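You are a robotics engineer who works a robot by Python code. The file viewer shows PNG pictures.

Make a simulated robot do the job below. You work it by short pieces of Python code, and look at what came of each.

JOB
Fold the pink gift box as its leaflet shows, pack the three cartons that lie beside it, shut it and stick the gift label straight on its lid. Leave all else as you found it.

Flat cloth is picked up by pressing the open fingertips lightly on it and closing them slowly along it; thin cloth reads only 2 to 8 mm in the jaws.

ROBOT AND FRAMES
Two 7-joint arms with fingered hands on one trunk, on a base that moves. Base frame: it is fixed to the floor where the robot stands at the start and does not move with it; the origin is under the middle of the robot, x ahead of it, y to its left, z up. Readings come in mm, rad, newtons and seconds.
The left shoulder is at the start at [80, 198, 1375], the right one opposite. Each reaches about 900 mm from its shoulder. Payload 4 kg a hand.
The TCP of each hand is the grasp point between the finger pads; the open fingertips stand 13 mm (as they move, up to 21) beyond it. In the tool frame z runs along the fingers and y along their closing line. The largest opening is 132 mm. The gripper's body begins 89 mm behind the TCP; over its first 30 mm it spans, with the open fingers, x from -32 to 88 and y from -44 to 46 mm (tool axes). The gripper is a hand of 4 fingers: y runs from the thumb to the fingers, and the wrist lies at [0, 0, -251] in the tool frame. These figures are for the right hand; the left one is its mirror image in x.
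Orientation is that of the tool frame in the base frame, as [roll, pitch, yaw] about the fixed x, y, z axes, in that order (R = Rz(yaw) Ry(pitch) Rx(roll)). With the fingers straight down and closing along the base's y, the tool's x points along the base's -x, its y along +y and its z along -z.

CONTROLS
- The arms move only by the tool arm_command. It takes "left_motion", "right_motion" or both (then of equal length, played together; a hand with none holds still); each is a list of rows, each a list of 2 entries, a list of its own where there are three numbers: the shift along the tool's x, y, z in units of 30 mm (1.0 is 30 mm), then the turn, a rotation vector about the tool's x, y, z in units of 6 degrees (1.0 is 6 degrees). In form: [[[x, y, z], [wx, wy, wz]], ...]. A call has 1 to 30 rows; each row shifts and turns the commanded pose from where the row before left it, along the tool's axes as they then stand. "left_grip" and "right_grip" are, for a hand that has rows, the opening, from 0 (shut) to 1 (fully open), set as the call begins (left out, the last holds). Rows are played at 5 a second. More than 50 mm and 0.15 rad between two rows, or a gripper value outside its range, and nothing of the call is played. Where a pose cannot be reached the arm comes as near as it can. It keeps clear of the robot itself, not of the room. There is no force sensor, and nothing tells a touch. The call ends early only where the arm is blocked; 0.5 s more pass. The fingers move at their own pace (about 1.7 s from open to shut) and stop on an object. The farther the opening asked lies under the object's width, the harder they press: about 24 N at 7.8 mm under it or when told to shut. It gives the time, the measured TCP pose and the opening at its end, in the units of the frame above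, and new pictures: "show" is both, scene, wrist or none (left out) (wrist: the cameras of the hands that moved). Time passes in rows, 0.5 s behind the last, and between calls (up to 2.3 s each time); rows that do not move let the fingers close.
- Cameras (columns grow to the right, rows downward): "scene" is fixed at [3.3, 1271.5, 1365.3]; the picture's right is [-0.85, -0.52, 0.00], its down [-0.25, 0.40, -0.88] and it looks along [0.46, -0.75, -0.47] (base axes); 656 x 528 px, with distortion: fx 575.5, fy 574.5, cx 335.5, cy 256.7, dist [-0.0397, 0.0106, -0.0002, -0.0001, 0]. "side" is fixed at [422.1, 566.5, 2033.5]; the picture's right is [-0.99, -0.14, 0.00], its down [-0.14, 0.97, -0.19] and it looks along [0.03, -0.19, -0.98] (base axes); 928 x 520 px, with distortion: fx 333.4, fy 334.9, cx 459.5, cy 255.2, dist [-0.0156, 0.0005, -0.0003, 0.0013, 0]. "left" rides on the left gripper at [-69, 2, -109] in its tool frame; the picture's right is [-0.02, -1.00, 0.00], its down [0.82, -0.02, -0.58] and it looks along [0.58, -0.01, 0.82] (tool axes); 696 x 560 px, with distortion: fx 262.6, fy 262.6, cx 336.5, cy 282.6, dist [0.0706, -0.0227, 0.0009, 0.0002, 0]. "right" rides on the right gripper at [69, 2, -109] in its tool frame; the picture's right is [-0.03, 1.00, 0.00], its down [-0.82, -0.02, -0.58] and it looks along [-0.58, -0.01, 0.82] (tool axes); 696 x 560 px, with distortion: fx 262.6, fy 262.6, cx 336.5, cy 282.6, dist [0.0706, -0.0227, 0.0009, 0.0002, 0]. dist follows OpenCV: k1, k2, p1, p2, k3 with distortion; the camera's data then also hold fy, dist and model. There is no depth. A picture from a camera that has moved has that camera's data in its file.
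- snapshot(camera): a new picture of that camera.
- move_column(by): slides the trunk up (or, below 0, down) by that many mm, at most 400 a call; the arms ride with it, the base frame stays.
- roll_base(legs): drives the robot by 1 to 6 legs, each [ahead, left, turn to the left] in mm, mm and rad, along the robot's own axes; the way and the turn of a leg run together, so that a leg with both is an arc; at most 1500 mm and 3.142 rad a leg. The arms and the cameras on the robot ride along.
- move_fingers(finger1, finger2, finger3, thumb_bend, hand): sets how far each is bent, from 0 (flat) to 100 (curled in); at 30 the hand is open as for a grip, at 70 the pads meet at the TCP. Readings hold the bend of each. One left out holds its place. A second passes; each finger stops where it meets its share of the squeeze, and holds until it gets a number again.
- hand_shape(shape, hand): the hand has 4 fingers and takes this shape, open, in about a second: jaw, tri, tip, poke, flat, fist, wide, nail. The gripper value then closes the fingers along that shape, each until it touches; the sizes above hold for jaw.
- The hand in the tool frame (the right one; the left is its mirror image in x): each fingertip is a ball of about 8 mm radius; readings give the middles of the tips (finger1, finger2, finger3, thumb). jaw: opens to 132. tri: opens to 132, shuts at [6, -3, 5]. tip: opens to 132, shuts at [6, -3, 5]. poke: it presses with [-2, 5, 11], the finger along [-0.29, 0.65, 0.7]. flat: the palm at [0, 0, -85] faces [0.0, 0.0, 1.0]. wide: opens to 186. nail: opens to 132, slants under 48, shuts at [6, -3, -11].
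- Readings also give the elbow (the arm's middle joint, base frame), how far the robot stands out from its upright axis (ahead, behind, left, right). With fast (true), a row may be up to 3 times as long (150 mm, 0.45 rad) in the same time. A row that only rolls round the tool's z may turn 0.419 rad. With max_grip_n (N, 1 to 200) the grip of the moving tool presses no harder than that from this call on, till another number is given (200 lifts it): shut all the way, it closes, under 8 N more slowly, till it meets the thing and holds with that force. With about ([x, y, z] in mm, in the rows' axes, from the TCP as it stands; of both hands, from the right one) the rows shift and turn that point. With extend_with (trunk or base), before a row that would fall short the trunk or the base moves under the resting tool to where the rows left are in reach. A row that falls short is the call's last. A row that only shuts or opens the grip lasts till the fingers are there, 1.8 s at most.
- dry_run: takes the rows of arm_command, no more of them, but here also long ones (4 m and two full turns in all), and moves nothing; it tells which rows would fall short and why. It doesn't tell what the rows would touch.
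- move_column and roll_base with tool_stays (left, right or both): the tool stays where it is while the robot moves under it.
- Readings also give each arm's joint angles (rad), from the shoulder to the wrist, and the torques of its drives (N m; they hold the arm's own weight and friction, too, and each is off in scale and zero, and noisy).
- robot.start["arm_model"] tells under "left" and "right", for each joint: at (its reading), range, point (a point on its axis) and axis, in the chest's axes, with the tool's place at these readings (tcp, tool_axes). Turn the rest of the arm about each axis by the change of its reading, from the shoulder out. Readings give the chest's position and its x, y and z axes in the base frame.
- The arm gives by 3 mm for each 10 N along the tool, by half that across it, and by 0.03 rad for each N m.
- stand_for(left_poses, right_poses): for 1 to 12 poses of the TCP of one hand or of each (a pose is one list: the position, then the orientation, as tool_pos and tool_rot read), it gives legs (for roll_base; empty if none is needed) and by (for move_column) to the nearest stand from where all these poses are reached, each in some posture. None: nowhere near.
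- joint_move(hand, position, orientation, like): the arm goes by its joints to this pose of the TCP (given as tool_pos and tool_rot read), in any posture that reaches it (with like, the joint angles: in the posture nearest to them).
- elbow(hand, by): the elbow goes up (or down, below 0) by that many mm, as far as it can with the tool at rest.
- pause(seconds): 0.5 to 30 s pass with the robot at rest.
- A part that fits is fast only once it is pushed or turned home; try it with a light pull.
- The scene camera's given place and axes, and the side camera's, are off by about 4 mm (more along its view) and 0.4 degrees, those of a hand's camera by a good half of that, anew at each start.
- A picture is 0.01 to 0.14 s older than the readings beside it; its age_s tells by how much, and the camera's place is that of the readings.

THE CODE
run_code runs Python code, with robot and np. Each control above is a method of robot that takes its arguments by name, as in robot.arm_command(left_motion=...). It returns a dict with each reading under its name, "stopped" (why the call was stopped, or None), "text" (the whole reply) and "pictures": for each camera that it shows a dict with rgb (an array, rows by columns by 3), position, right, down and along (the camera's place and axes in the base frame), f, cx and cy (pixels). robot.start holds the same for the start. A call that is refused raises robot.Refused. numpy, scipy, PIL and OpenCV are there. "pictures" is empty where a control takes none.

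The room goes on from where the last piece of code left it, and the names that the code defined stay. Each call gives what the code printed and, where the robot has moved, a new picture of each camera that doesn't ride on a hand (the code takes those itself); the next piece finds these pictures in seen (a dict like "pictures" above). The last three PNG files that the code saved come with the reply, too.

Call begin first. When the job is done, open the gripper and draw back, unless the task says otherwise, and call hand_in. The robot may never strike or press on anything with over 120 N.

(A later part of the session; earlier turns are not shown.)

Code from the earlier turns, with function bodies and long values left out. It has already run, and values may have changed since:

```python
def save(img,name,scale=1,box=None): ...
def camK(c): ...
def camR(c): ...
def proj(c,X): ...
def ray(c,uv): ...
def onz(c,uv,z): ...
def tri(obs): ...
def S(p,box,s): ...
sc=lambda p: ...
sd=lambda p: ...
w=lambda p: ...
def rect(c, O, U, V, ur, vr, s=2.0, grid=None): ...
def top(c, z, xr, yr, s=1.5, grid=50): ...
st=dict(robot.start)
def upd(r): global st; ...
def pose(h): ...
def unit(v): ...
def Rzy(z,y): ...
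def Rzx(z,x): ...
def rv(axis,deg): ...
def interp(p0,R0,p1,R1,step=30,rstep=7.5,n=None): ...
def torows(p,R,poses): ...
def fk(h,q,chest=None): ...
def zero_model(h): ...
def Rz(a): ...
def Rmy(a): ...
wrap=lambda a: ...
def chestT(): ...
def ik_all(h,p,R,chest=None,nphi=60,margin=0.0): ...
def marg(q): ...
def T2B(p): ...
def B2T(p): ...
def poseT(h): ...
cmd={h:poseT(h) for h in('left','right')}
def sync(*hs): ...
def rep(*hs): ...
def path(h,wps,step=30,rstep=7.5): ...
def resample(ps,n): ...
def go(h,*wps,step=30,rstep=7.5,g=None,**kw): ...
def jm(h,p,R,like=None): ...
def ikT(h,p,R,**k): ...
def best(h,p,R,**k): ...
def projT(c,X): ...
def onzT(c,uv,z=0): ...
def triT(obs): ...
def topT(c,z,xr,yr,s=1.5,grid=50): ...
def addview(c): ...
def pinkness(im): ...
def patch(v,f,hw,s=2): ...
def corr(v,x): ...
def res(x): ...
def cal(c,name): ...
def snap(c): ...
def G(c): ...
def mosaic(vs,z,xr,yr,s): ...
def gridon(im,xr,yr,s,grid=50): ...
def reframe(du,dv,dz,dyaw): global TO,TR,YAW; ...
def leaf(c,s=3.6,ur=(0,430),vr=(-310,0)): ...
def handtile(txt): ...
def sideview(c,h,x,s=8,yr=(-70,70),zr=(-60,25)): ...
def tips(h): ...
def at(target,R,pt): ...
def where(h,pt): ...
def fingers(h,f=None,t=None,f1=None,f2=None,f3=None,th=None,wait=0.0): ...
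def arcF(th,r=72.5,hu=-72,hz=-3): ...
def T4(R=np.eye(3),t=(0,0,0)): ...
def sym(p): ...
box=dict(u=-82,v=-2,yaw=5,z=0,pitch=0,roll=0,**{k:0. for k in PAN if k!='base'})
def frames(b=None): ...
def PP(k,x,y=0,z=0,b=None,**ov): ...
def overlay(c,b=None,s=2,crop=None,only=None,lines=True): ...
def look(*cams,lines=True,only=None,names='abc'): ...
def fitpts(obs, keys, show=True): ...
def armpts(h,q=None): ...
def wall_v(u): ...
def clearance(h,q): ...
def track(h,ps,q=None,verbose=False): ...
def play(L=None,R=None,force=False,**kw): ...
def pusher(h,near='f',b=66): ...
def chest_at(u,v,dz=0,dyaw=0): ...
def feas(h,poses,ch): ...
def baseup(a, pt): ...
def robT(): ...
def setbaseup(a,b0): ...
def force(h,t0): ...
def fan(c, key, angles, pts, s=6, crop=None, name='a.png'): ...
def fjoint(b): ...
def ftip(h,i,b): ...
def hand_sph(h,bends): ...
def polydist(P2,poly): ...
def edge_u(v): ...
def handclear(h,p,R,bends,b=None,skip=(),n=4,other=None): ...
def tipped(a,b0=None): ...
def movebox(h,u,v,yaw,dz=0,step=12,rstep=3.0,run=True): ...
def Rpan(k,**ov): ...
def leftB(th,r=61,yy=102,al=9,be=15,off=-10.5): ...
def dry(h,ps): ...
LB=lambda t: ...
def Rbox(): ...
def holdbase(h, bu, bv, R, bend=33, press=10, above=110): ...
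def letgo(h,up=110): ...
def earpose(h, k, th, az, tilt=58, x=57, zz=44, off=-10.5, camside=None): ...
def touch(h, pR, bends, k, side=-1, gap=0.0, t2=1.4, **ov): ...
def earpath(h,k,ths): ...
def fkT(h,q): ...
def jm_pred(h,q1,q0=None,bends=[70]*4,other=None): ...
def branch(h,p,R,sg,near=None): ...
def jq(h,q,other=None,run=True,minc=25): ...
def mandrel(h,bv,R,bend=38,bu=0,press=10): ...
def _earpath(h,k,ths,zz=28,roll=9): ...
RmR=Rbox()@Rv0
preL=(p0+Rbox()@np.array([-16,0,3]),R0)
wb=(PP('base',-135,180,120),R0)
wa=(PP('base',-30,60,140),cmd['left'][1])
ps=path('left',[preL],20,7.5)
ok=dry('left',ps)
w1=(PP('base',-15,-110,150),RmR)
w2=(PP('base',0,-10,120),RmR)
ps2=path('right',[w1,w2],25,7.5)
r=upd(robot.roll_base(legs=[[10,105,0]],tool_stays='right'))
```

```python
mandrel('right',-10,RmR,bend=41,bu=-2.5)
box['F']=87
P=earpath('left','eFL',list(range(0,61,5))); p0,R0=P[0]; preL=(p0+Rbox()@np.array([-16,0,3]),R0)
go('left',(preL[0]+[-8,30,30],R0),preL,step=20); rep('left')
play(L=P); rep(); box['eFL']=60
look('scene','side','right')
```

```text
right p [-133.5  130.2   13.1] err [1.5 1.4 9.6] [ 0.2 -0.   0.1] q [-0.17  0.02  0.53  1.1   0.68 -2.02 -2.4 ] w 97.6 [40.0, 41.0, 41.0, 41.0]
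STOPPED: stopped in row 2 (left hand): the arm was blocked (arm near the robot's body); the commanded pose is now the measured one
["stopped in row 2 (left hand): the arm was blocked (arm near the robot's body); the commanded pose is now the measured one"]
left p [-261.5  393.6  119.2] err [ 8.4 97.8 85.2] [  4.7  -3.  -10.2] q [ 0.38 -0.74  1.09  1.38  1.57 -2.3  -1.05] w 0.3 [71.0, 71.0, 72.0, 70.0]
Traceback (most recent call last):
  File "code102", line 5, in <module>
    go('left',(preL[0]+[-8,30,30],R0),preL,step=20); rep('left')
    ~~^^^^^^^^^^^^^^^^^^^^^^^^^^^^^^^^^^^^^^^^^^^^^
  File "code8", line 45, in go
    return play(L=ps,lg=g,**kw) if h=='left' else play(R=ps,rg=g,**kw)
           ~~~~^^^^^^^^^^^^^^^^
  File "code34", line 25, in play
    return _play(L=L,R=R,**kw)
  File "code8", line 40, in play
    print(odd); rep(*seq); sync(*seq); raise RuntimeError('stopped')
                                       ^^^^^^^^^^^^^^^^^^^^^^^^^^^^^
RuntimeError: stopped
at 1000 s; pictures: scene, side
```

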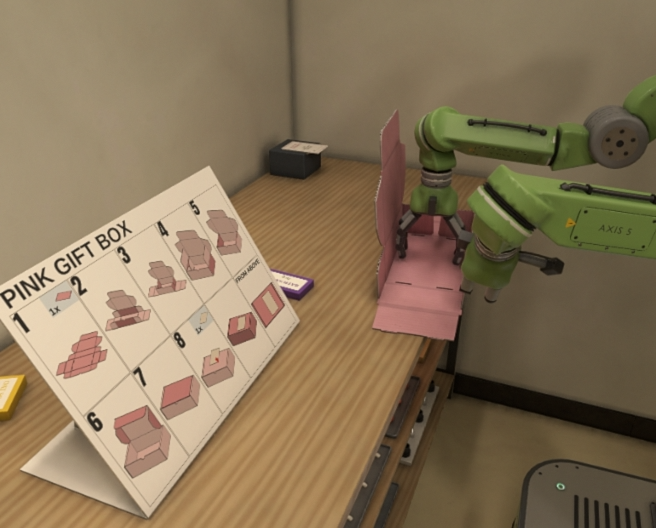

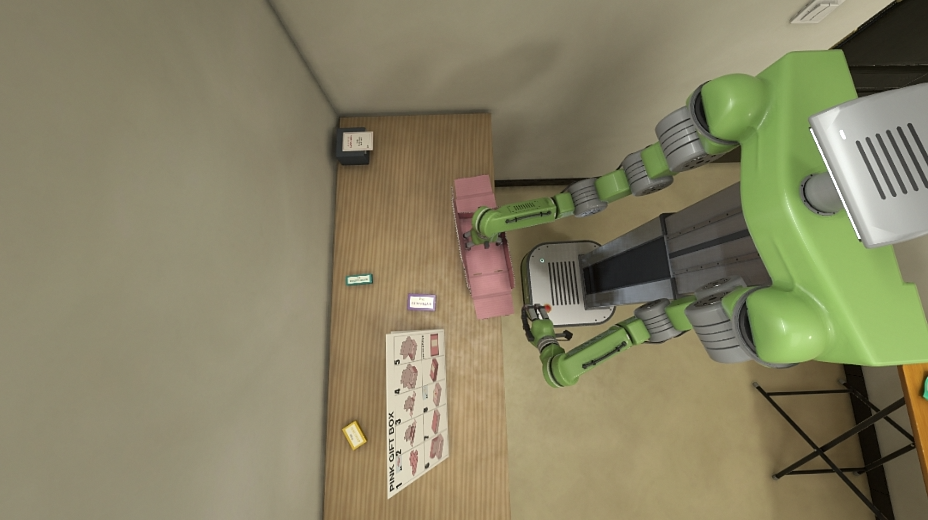

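```python
print(B2T(st['left_elbow']))
try:
    r=upd(robot.elbow(hand='left',by=25)); print(r['stopped'],B2T(st['left_elbow'])); sync('left'); rep('left')
except Exception as e: print(e)
p,R=cmd['left']
go('left',(np.array([-272,320,122.]),R),step=15); rep('left'); print(B2T(st['left_elbow']))
```

```text
[-575.92  437.08  299.8 ]
None [-578.2   439.47  299.  ]
left p [-261.8  393.5  119.7] err [0. 0. 0.] [0. 0. 0.] q [ 0.38 -0.74  1.09  1.38  1.57 -2.3  -1.05] w 0.3 [71.0, 71.0, 72.0, 70.0]
STOPPED: stopped in row 2 (left hand): the arm was blocked (arm near the robot's body); the commanded pose is now the measured one
["stopped in row 2 (left hand): the arm was blocked (arm near the robot's body); the commanded pose is now the measured one"]
left p [-261.5  393.4  119.6] err [10.5 73.4 -2.4] [0.  0.1 0.1] q [ 0.38 -0.74  1.09  1.38  1.57 -2.3  -1.05] w 0.3 [71.0, 71.0, 72.0, 70.0]
Traceback (most recent call last):
  File "code103", line 7, in <module>
    go('left',(np.array([-272,320,122.]),R),step=15); rep('left'); print(B2T(st['left_elbow']))
    ~~^^^^^^^^^^^^^^^^^^^^^^^^^^^^^^^^^^^^^^^^^^^^^^
  File "code8", line 45, in go
    return play(L=ps,lg=g,**kw) if h=='left' else play(R=ps,rg=g,**kw)
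           ~~~~^^^^^^^^^^^^^^^^
  File "code34", line 25, in play
    return _play(L=L,R=R,**kw)
  File "code8", line 40, in play
    print(odd); rep(*seq); sync(*seq); raise RuntimeError('stopped')
                                       ^^^^^^^^^^^^^^^^^^^^^^^^^^^^^
RuntimeError: stopped
at 1002 s; pictures: scene, side
```

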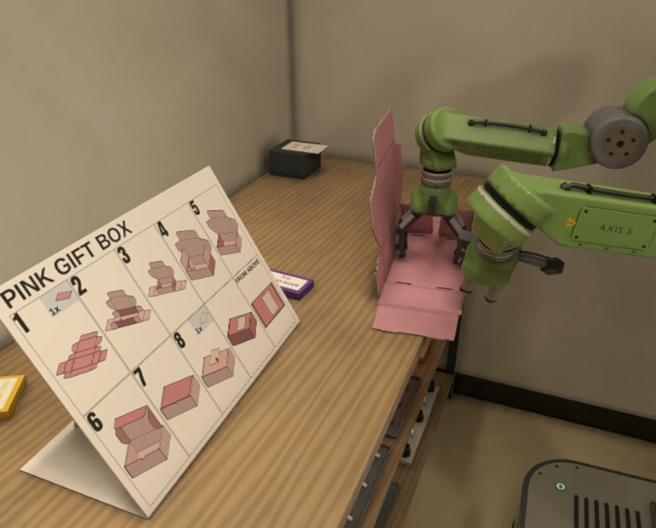

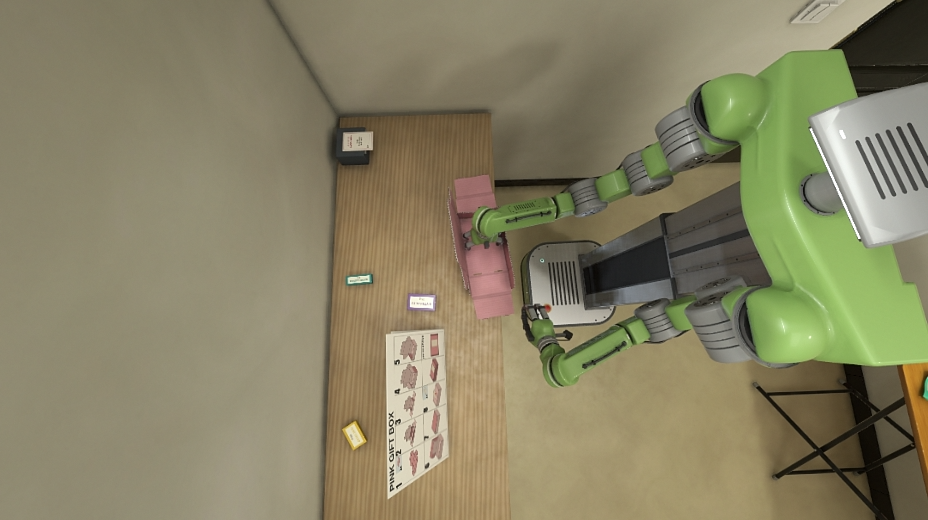

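```python
p,R=cmd['left']
go('left',(np.array([-195,393,122.]),R),step=12); rep(); print(B2T(st['left_elbow']))
go('left',(np.array([-205,330,122.]),R),step=15); rep('left'); print(B2T(st['left_elbow']))
```

```text
left p [-196.6  392.8  121.5] err [-1.6 -0.2 -0.5] [-0.1 -0.1 -0.1] q [ 0.31 -0.5   1.05  1.19  1.53 -2.24 -1.02] w 0.3 [71.0, 71.0, 72.0, 70.0]
right p [-130.6  131.6   15.2] err [ 4.4  2.8 11.7] [ 0.2 -0.2  0.1] q [-0.17  0.02  0.53  1.11  0.68 -2.03 -2.39] w 97.5 [41.0, 41.0, 41.0, 41.0]
[-516.58  461.09  296.5 ]
left p [-206.5  329.5  122.7] err [-1.5 -0.5  0.7] [ 0.1  0.1 -0.1] q [ 0.13 -0.58  1.03  1.3   1.42 -2.08 -0.98] w 0.3 [71.0, 71.0, 72.0, 70.0]
[-541.26  452.18  292.9 ]
at 1005 s; pictures: scene, side
```

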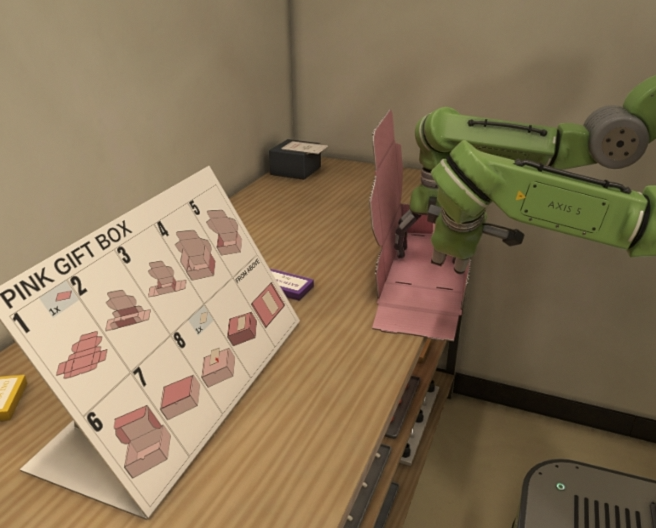

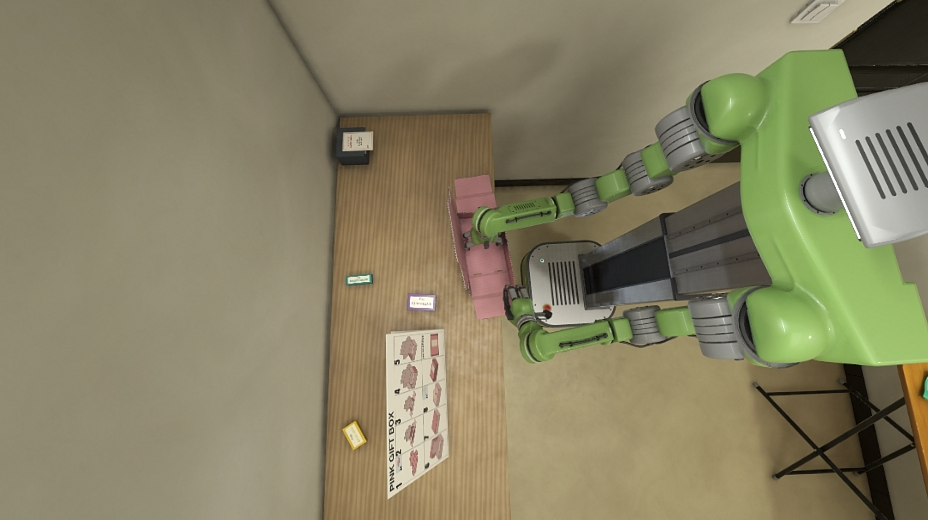

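```python
p,R=cmd['right']; go('right',(p+[0,0,18],R),step=5); sync('right')
r=upd(robot.roll_base(legs=[[-70,0,0]],tool_stays='both')); print(r['stopped']); sync(); print(robT())
p=PP('base',-4,-10,0); go('right',(p+[0,0,18],RmR),step=8); go('right',(p+[0,0,3.5],RmR),step=3); rep('right')
def elb(h,ps):
    q=np.array(st[h+'_joint angles']); out=[]
    for p,R in ps:
        Q=ikT(h,p,R,nphi=40,margin=-0.02)
        if len(Q): q=Q[np.argmin(np.linalg.norm(Q-q,axis=1))]; out.append(round(q[1],2))
    return out
ps=path('left',[(preL[0]+[-2,25,60],R0),preL],15,5)
print([handclear('left',*x,[70]*4,n=1)[0] for x in ps]); print(elb('left',ps))
play(L=ps); rep(); print(B2T(st['left_elbow']))
look('scene','side','left')
```

```text
None
(array([-701.5,  250.9]), np.float64(-0.1), -3.2999999999999545)
right p [-134.6  126.9   14.2] err [ 1.9 -1.7 10.7] [0.3 0.  0.3] q [-0.14  0.33  0.38  0.85  0.62 -1.89 -2.49] w 97.5 [40.0, 41.0, 41.0, 41.0]
[(42, 'eFL', 'tip3'), (40, 'eFL', 'tip3'), (36, 'eFL', 'tip2'), (32, 'eFL', 'tip2'), (32, 'eFL', 'tip2'), (22, 'eFL', 'tip2'), (15, 'eFL', 'tip2'), (14, 'eFL', 'tip1'), (14, 'eFL', 'f1l2'), (15, 'eFL', 'f1l2')]
[np.float64(-0.37), np.float64(-0.42), np.float64(-0.45), np.float64(-0.48), np.float64(-0.5), np.float64(-0.41), np.float64(-0.32), np.float64(-0.41), np.float64(-0.31), np.float64(-0.4)]
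left p [-270.   296.9   35.3] err [-0.1  1.   1.3] [-0.2 -0.1  0.1] q [ 0.06 -0.49  0.79  1.19  1.27 -1.63 -1.14] w 0.3 [71.0, 71.0, 72.0, 70.0]
right p [-136.4  127.1   12.9] err [ 0.1 -1.6  9.4] [0.4 0.3 0.3] q [-0.14  0.33  0.38  0.85  0.62 -1.9  -2.49] w 95.4 [42.0, 41.0, 41.0, 41.0]
[-616.81  449.4   271.9 ]
at 1013 s; pictures: scene, side, a.png, b.png, c.png
```

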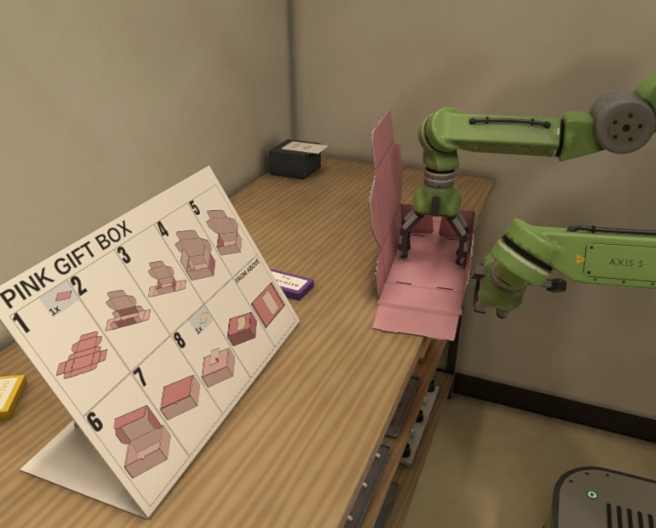

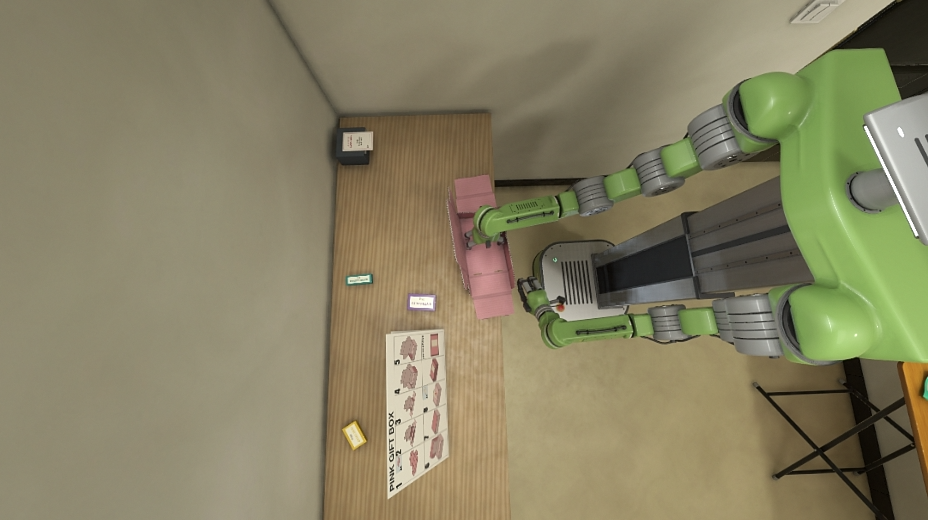

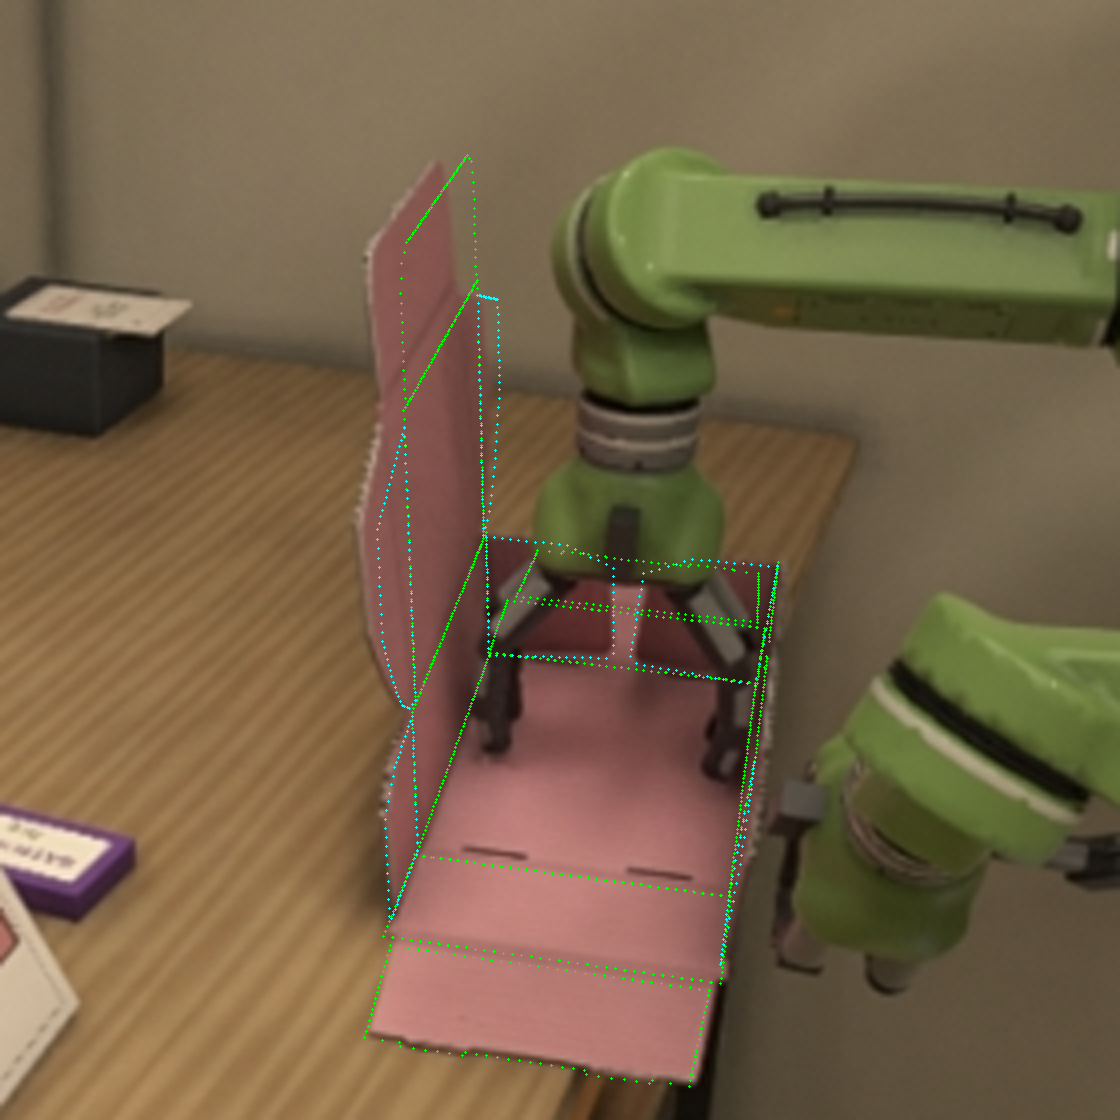

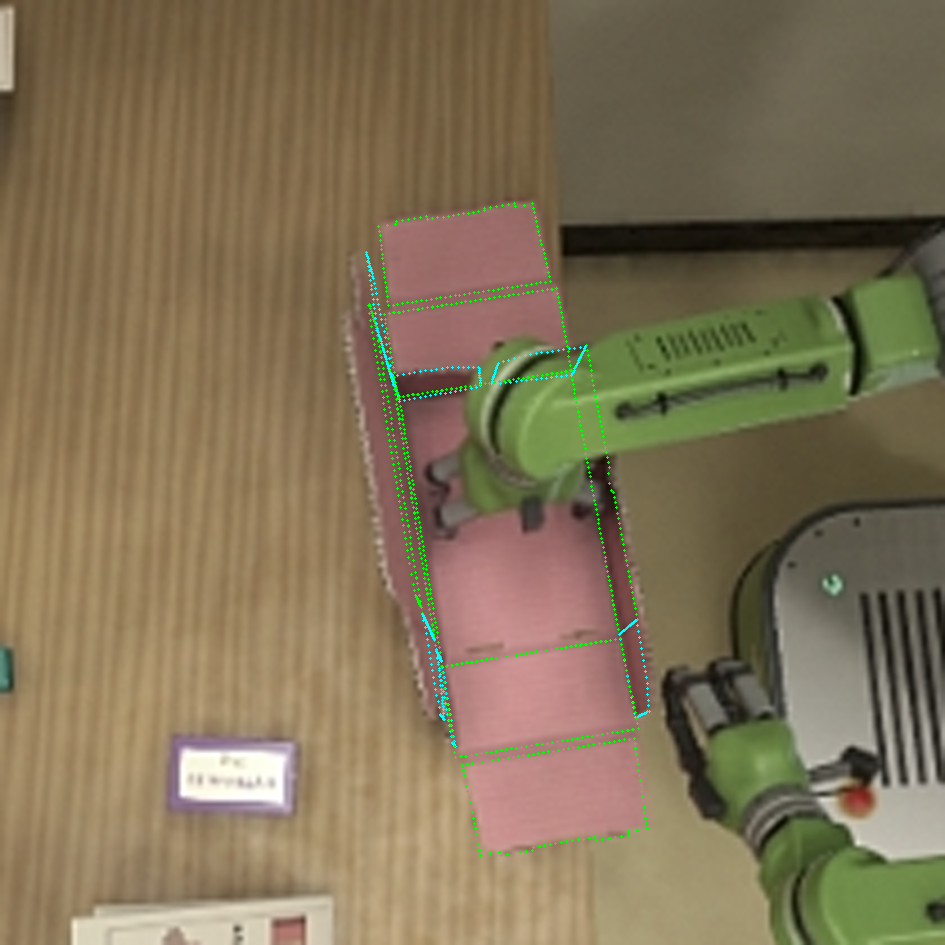

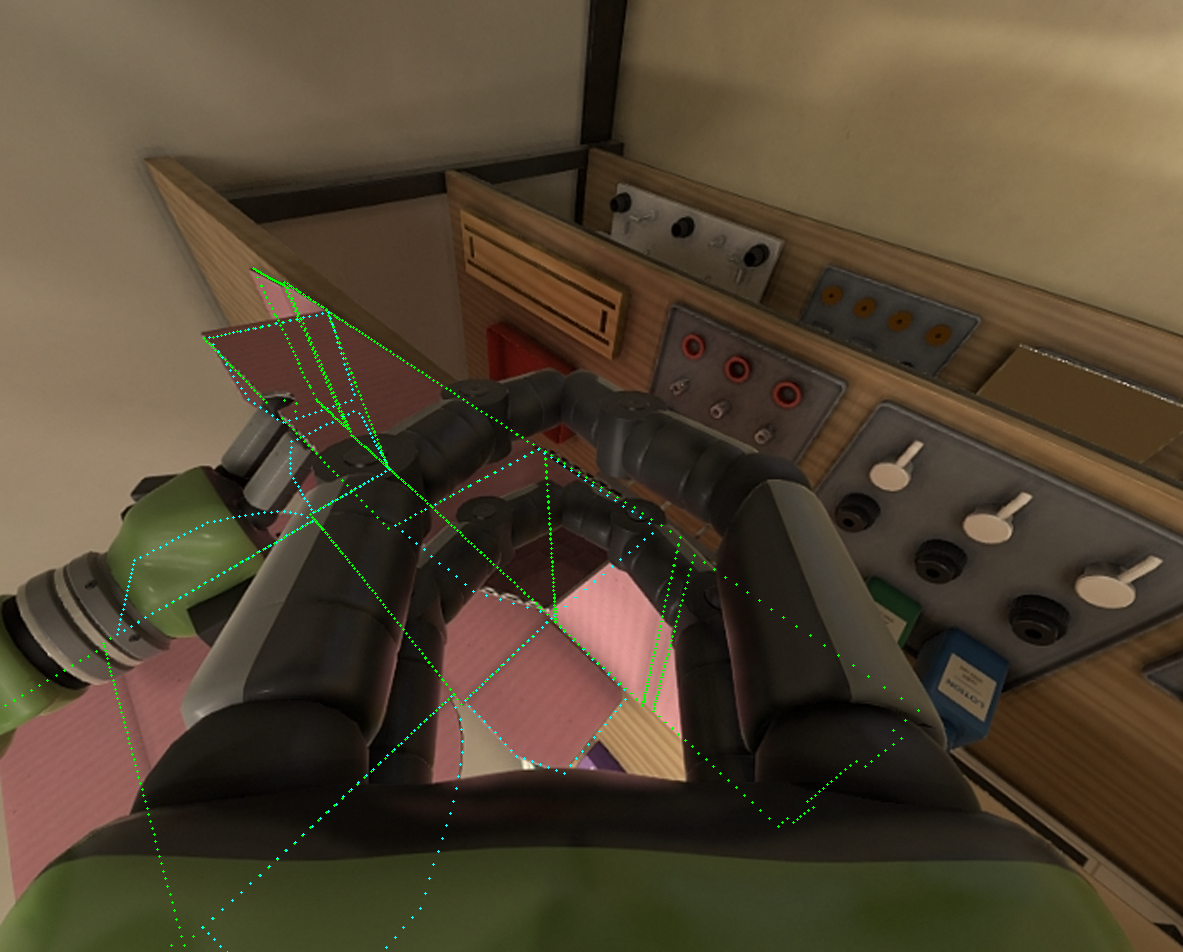

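```python
box['B']=82.5
P=earpath('left','eFL',list(range(0,51,5)))
play(L=P); rep()
e=poseT('left')[0]-cmd['left'][0]
if np.linalg.norm(e)<3.5:
    P=earpath('left','eFL',list(range(55,121,5))+[122]); play(L=P); rep(); box['eFL']=122
    look('scene','side')
    c=snap('right'); fan(c,'eFL',[110,115,120,125,130],[('eFL',66,1.5),('eFL',70,30)],s=6,name='c.png')
```

```text
left p [-207.9  298.1   33.9] err [1.8 0.3 0.5] [-0.1 -0.4  0.1] q [ 0.04 -0.09  0.7   0.86  1.32 -1.82 -1.22] w 0.3 [71.0, 71.0, 72.0, 70.0]
right p [-135.8  127.2   12.9] err [ 0.6 -1.5  9.4] [0.4 0.3 0.3] q [-0.14  0.33  0.38  0.85  0.62 -1.9  -2.49] w 95.1 [42.0, 41.0, 41.0, 41.0]
left p [-174.9  244.5   35.8] err [ 0.8 -1.   1. ] [-0.3 -0.1 -0.1] q [-0.11  0.55  0.33  0.42  1.27 -1.91 -1.39] w 0.3 [71.0, 71.0, 72.0, 70.0]
right p [-135.8  127.2   12.9] err [ 0.6 -1.5  9.4] [0.3 0.1 0.3] q [-0.14  0.32  0.39  0.85  0.62 -1.9  -2.49] w 95.2 [42.0, 41.0, 41.0, 41.0]
at 1020 s; pictures: scene, side, a.png, b.png, c.png
```

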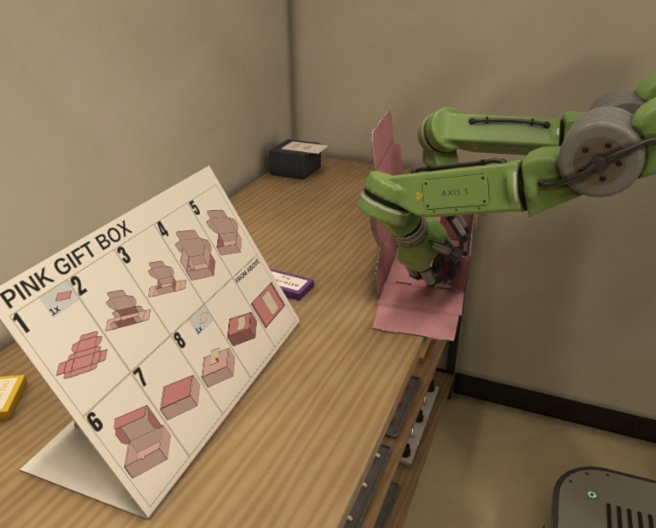

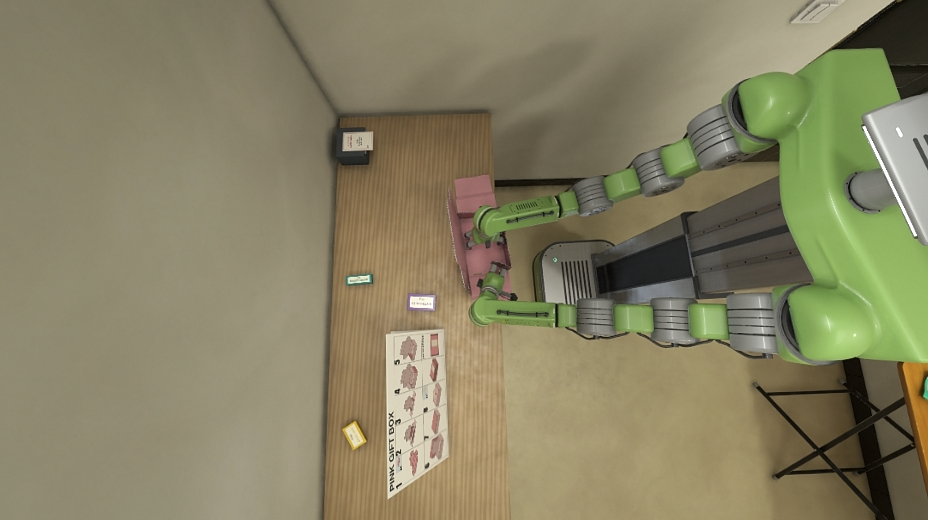

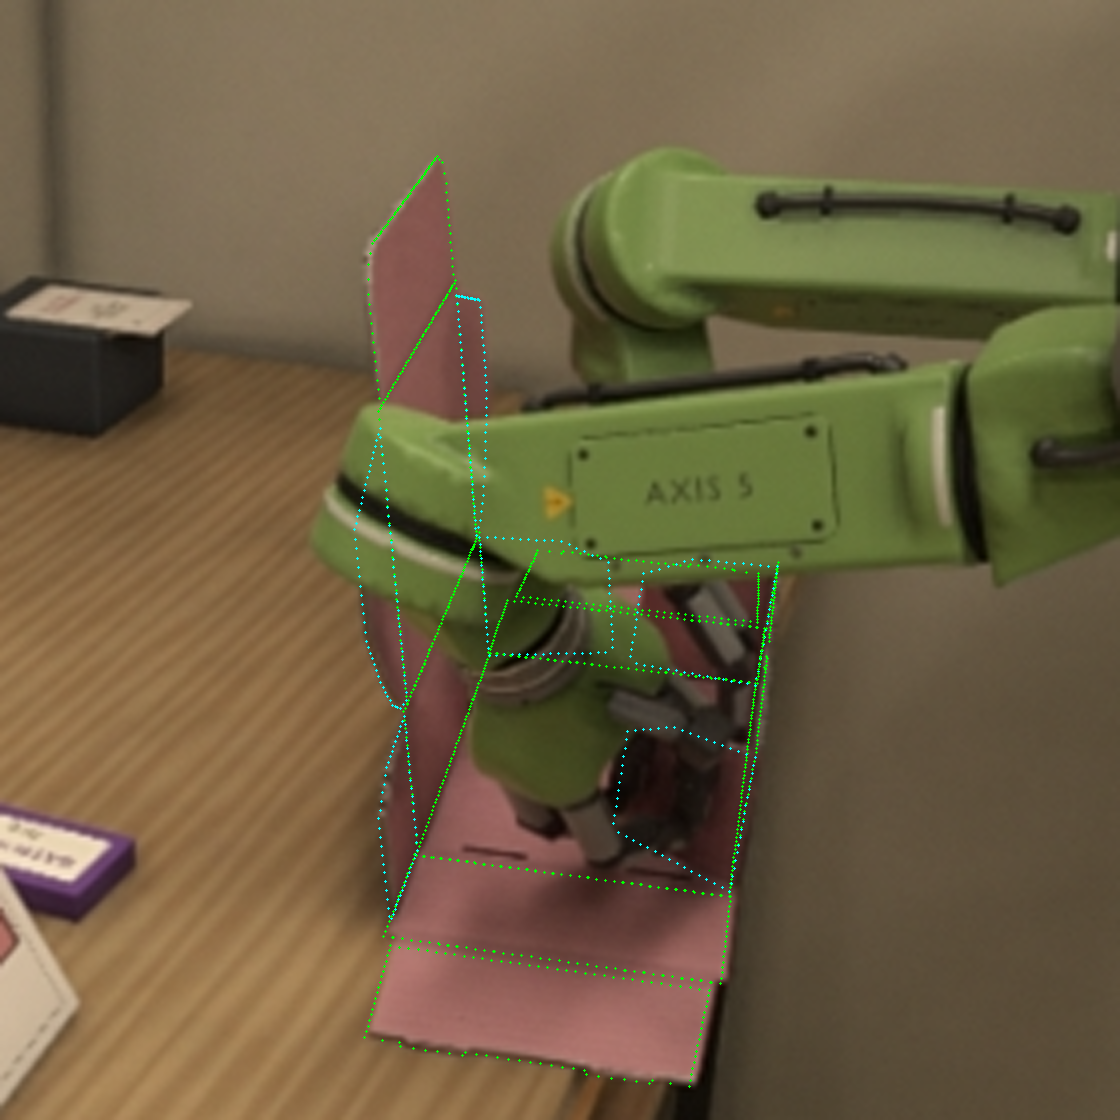

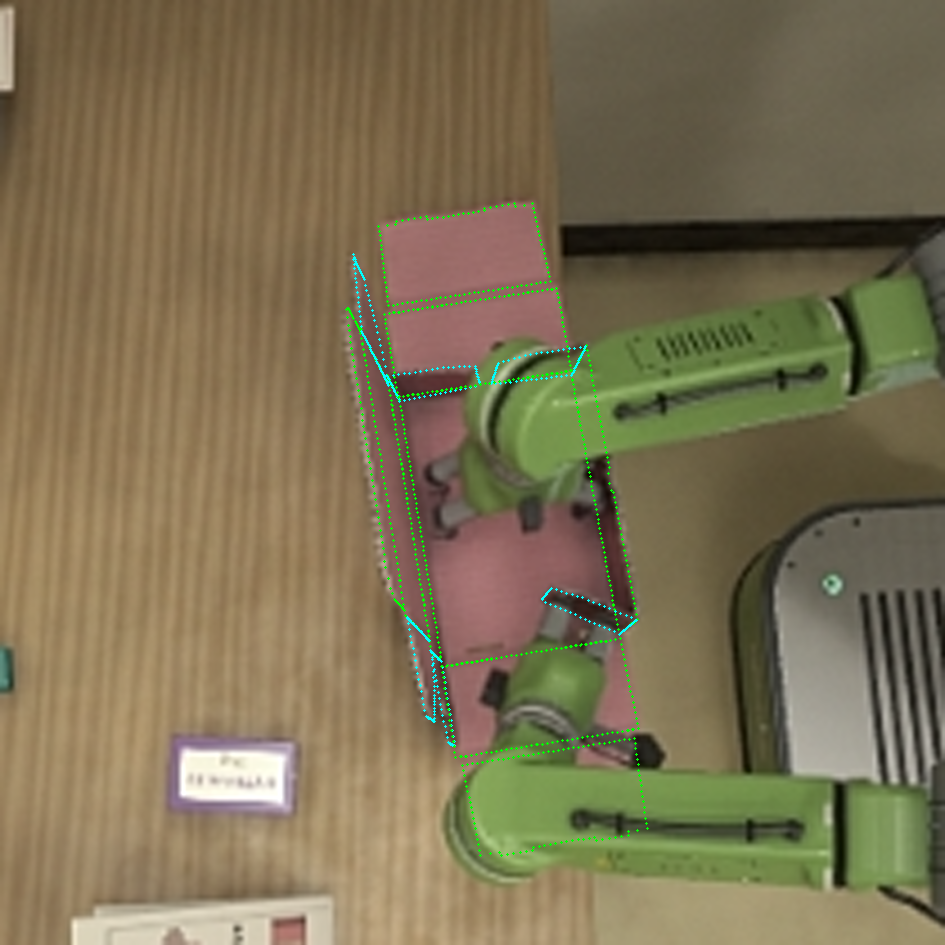

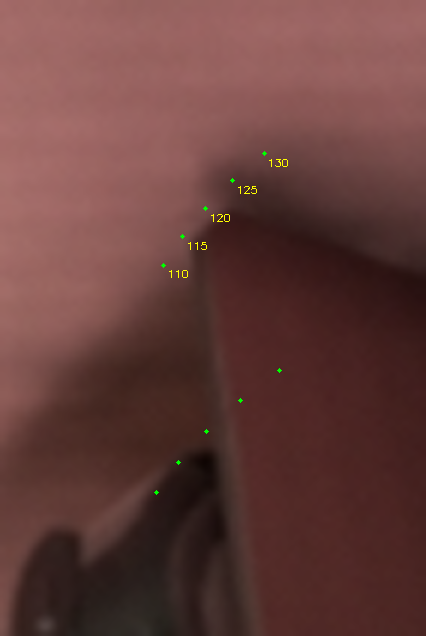

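```python
upd(robot.pause(seconds=22))
play(L=earpath('left','eFL',[115,105,95,85,75])); box['eFL']=90
c=snap('right'); fan(c,'eFL',[80,85,90,95,100],[('eFL',66,1.5),('eFL',70,30)],s=6,name='c.png')
P=earpath('left','eBL',[0]); p0,R0=P[0]; preB=(p0+Rbox()@np.array([16,0,4]),R0)
w1=(PP('base',10,250,70),Rbox()@Rzx([0,-.73,-.68],[1,0,0])); w2=(PP('base',132,225,55),R0)
go('left',(cmd['left'][0]+Rbox()@np.array([20,60,35]),cmd['left'][1]),step=20)
p,R=cmd['right']; go('right',(p+[0,0,18],R),step=5); sync('right')
r=upd(robot.roll_base(legs=[[105,0,0]],tool_stays='both')); print(r['stopped']); sync(); print(robT())
p=PP('base',-2,-10,0); go('right',(p+[0,0,18],RmR),step=8); go('right',(p+[0,0,3.5],RmR),step=3); rep('right')
ps=path('left',[w1,w2,preB],20,7.5)
print([handclear('left',*x,[70]*4,n=1)[0] for x in ps]); print(elb('left',ps),track('left',ps),dry('left',ps))
print(w2[0],preB[0])
```

```text
None
(array([-600.9,  247.7]), np.float64(0.1), -3.5)
right p [-132.7  129.5   14.9] err [ 1.8  0.7 11.4] [0.4 0.3 0.3] q [-0.18 -0.13  0.61  1.19  0.71 -2.06 -2.36] w 97.8 [40.0, 41.0, 41.0, 41.0]
[(51, 'iL', 'f3l2'), (50, 'iL', 'f3l2'), (50, 'iL', 'f2l2'), (48, 'iL', 'f2l2'), (45, 'iL', 'f2l2'), (41, 'eBL', 'tip1'), (39, 'eBL', 'tip1'), (31, 'eBL', 'tip0'), (30, 'eBL', 'tip0'), (35, 'table', 'f2l2'), (24, 'eBL', 'tip0'), (18, 'eBL', 'f0l2'), (14, 'eBL', 'f3l2')]
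every row is in reach
[np.float64(-0.35), np.float64(-0.33), np.float64(-0.3), np.float64(-0.21), np.float64(-0.12), np.float64(-0.01), np.float64(0.11), np.float64(0.25), np.float64(0.26), np.float64(0.32), np.float64(0.32), np.float64(0.33), np.float64(0.35)] ({'side': 756, 'back': 430, 'table': 113, 'leaf': 127}, array([ 0.12,  0.28,  0.54,  0.48,  1.35, -1.69, -1.11])) True
[-24.91 376.19  55.  ] [-28.59 323.7   33.71]
at 1051 s; pictures: scene, side, c.png
```

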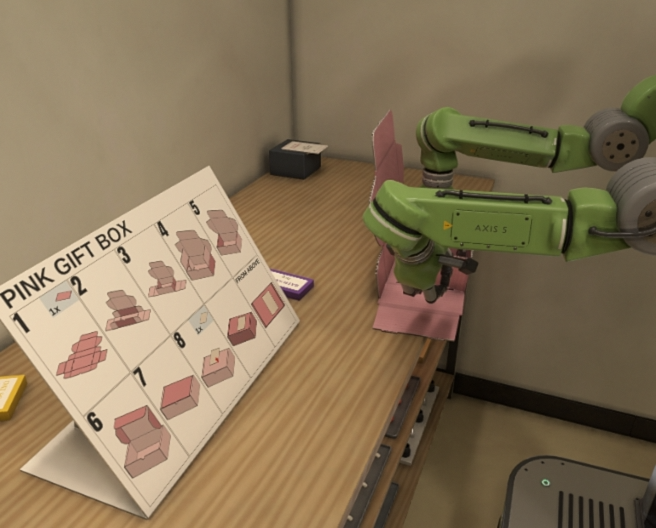

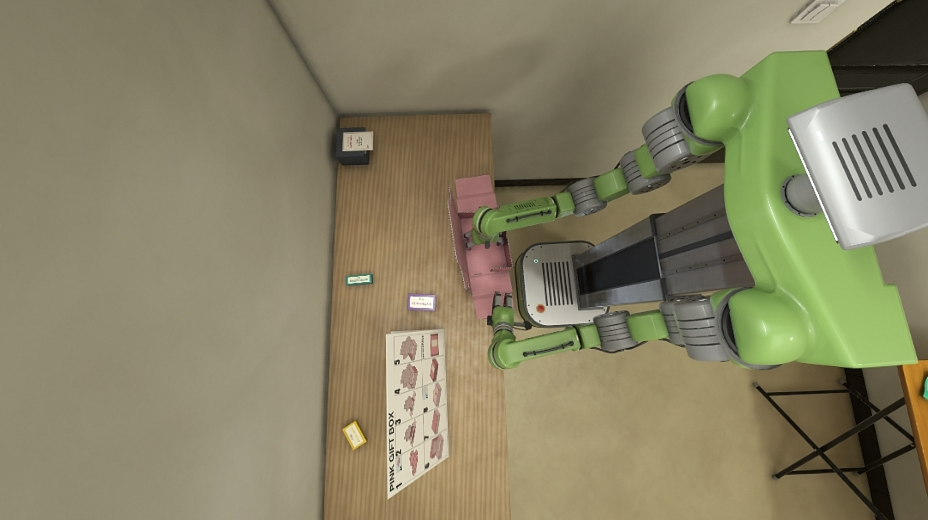

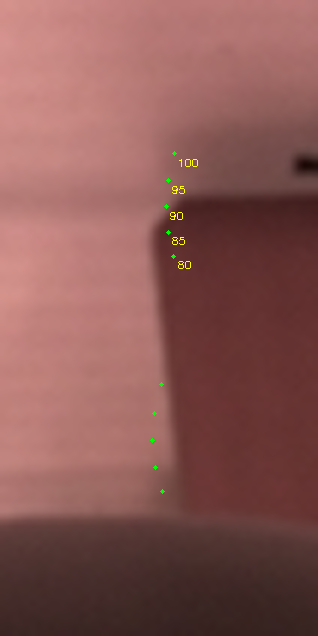

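```python
play(L=ps); rep('left')
box['B']=84.5
P=[(p+[0,0,2],R) for p,R in earpath('left','eBL',list(range(0,51,5)))]
play(L=P); rep()
e=poseT('left')[0]-cmd['left'][0]
if np.linalg.norm(e)<3.5:
    box['B']=87
    P=[(p+[0,0,2],R) for p,R in earpath('left','eBL',list(range(55,121,5))+[123])]; play(L=P); rep(); box['eBL']=120
    look('scene','side')
    c=snap('right'); fan(c,'eBL',[110,115,120,125,130],[('eBL',66,-1.5),('eBL',70,-30)],s=6,name='c.png')
```

```text
left p [-28.8 323.1  35.9] err [-0.2 -0.6  2.2] [-0.1  0.1 -0. ] q [ 0.12  0.28  0.53  0.52  1.35 -1.7  -1.09] w 0.3 [71.0, 71.0, 72.0, 70.0]
left p [-91.7 311.7  38.3] err [0.7 0.7 2. ] [-0.1  0.2  0.2] q [ 0.13 -0.25  0.78  0.88  1.38 -1.56 -0.98] w 0.3 [71.0, 71.0, 72.0, 70.0]
right p [-133.9  129.7   14.5] err [ 0.6  0.8 11. ] [ 0.3 -0.4  0.3] q [-0.18 -0.14  0.61  1.21  0.7  -2.05 -2.37] w 97.2 [41.0, 41.0, 41.0, 41.0]
left p [-112.4  248.8   36. ] err [-0.5 -0.1  0.1] [ 0.1 -0.2 -0.2] q [-0.19 -0.56  0.83  1.15  0.99 -0.9  -0.8 ] w 0.3 [71.0, 71.0, 72.0, 70.0]
right p [-134.2  129.6   14.5] err [ 0.3  0.8 11. ] [ 0.3 -0.4  0.3] q [-0.18 -0.14  0.61  1.2   0.7  -2.05 -2.37] w 96.9 [41.0, 41.0, 41.0, 41.0]
at 1061 s; pictures: scene, side, a.png, b.png, c.png
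```

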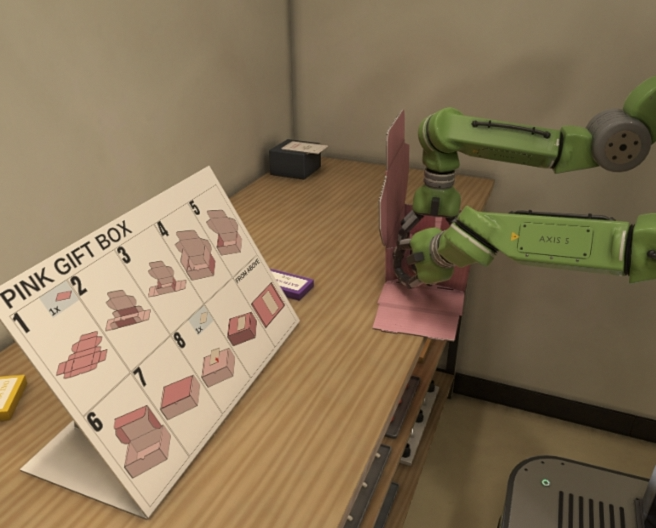

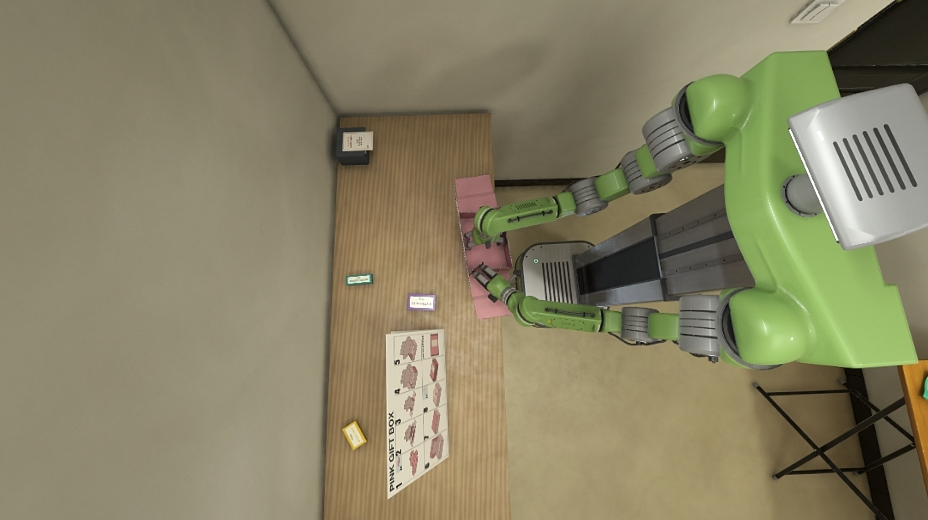

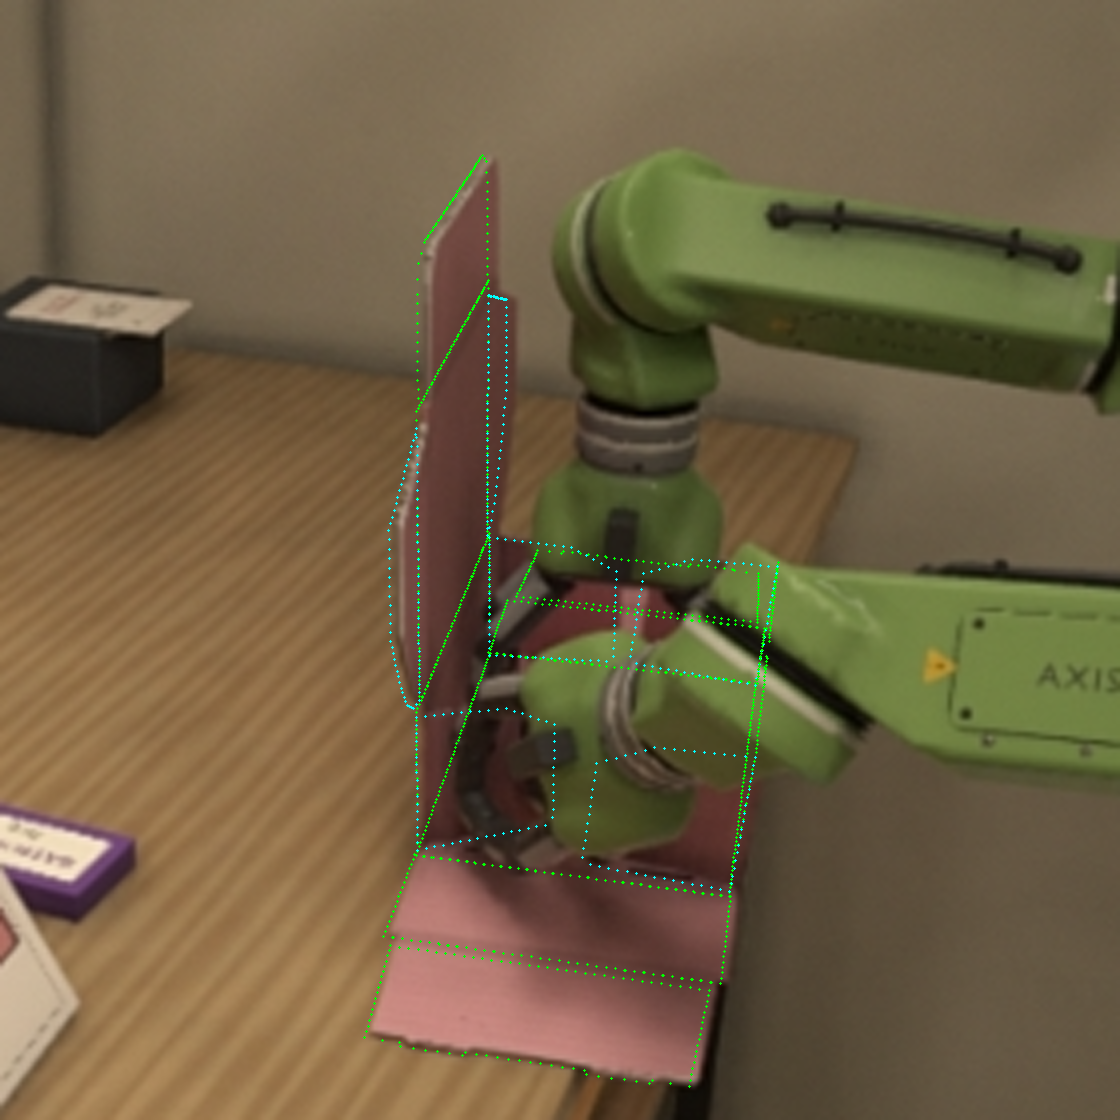

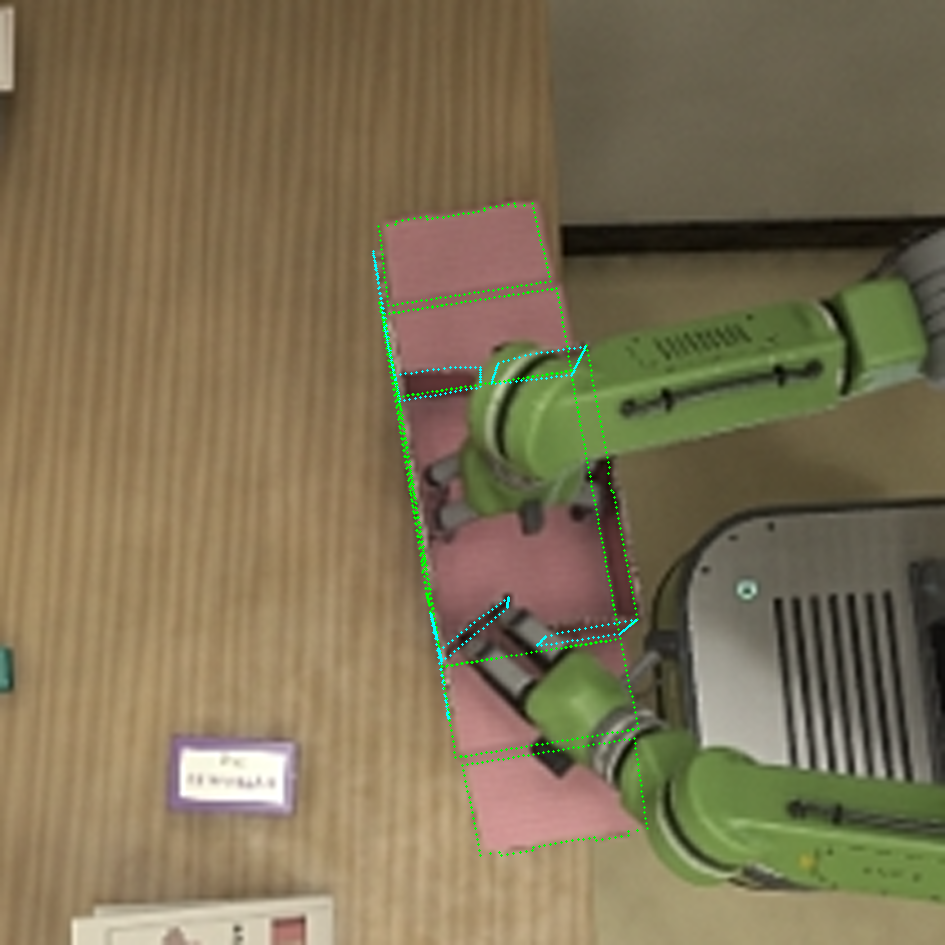

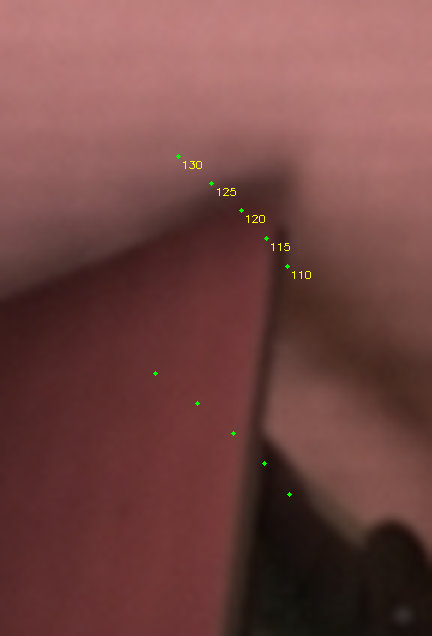

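```python
upd(robot.pause(seconds=24))
play(L=[(p+[0,0,2],R) for p,R in earpath('left','eBL',[115,105,95,85,75])]); box['eBL']=90; box['B']=86.5
p,R=cmd['left']; go('left',(p+Rbox()@np.array([-20,70,50]),R),step=20)
c=snap('right'); fan(c,'eBL',[80,85,90,95,100],[('eBL',66,-1.5),('eBL',70,-30)],s=6,name='c.png')
look('scene','left'); rep()
```

```text
left p [-136.5  360.    86.6] err [-0.1 -0.8  0.9] [ 0.  -0.2  0.3] q [ 0.28 -0.58  0.94  1.19  1.41 -1.67 -0.93] w 0.3 [71.0, 71.0, 72.0, 70.0]
right p [-134.1  129.6   14.5] err [ 0.4  0.8 11. ] [ 0.3 -0.3  0.3] q [-0.18 -0.14  0.61  1.2   0.7  -2.05 -2.37] w 96.7 [41.0, 41.0, 41.0, 41.0]
at 1088 s; pictures: scene, side, c.png, a.png, b.png
```

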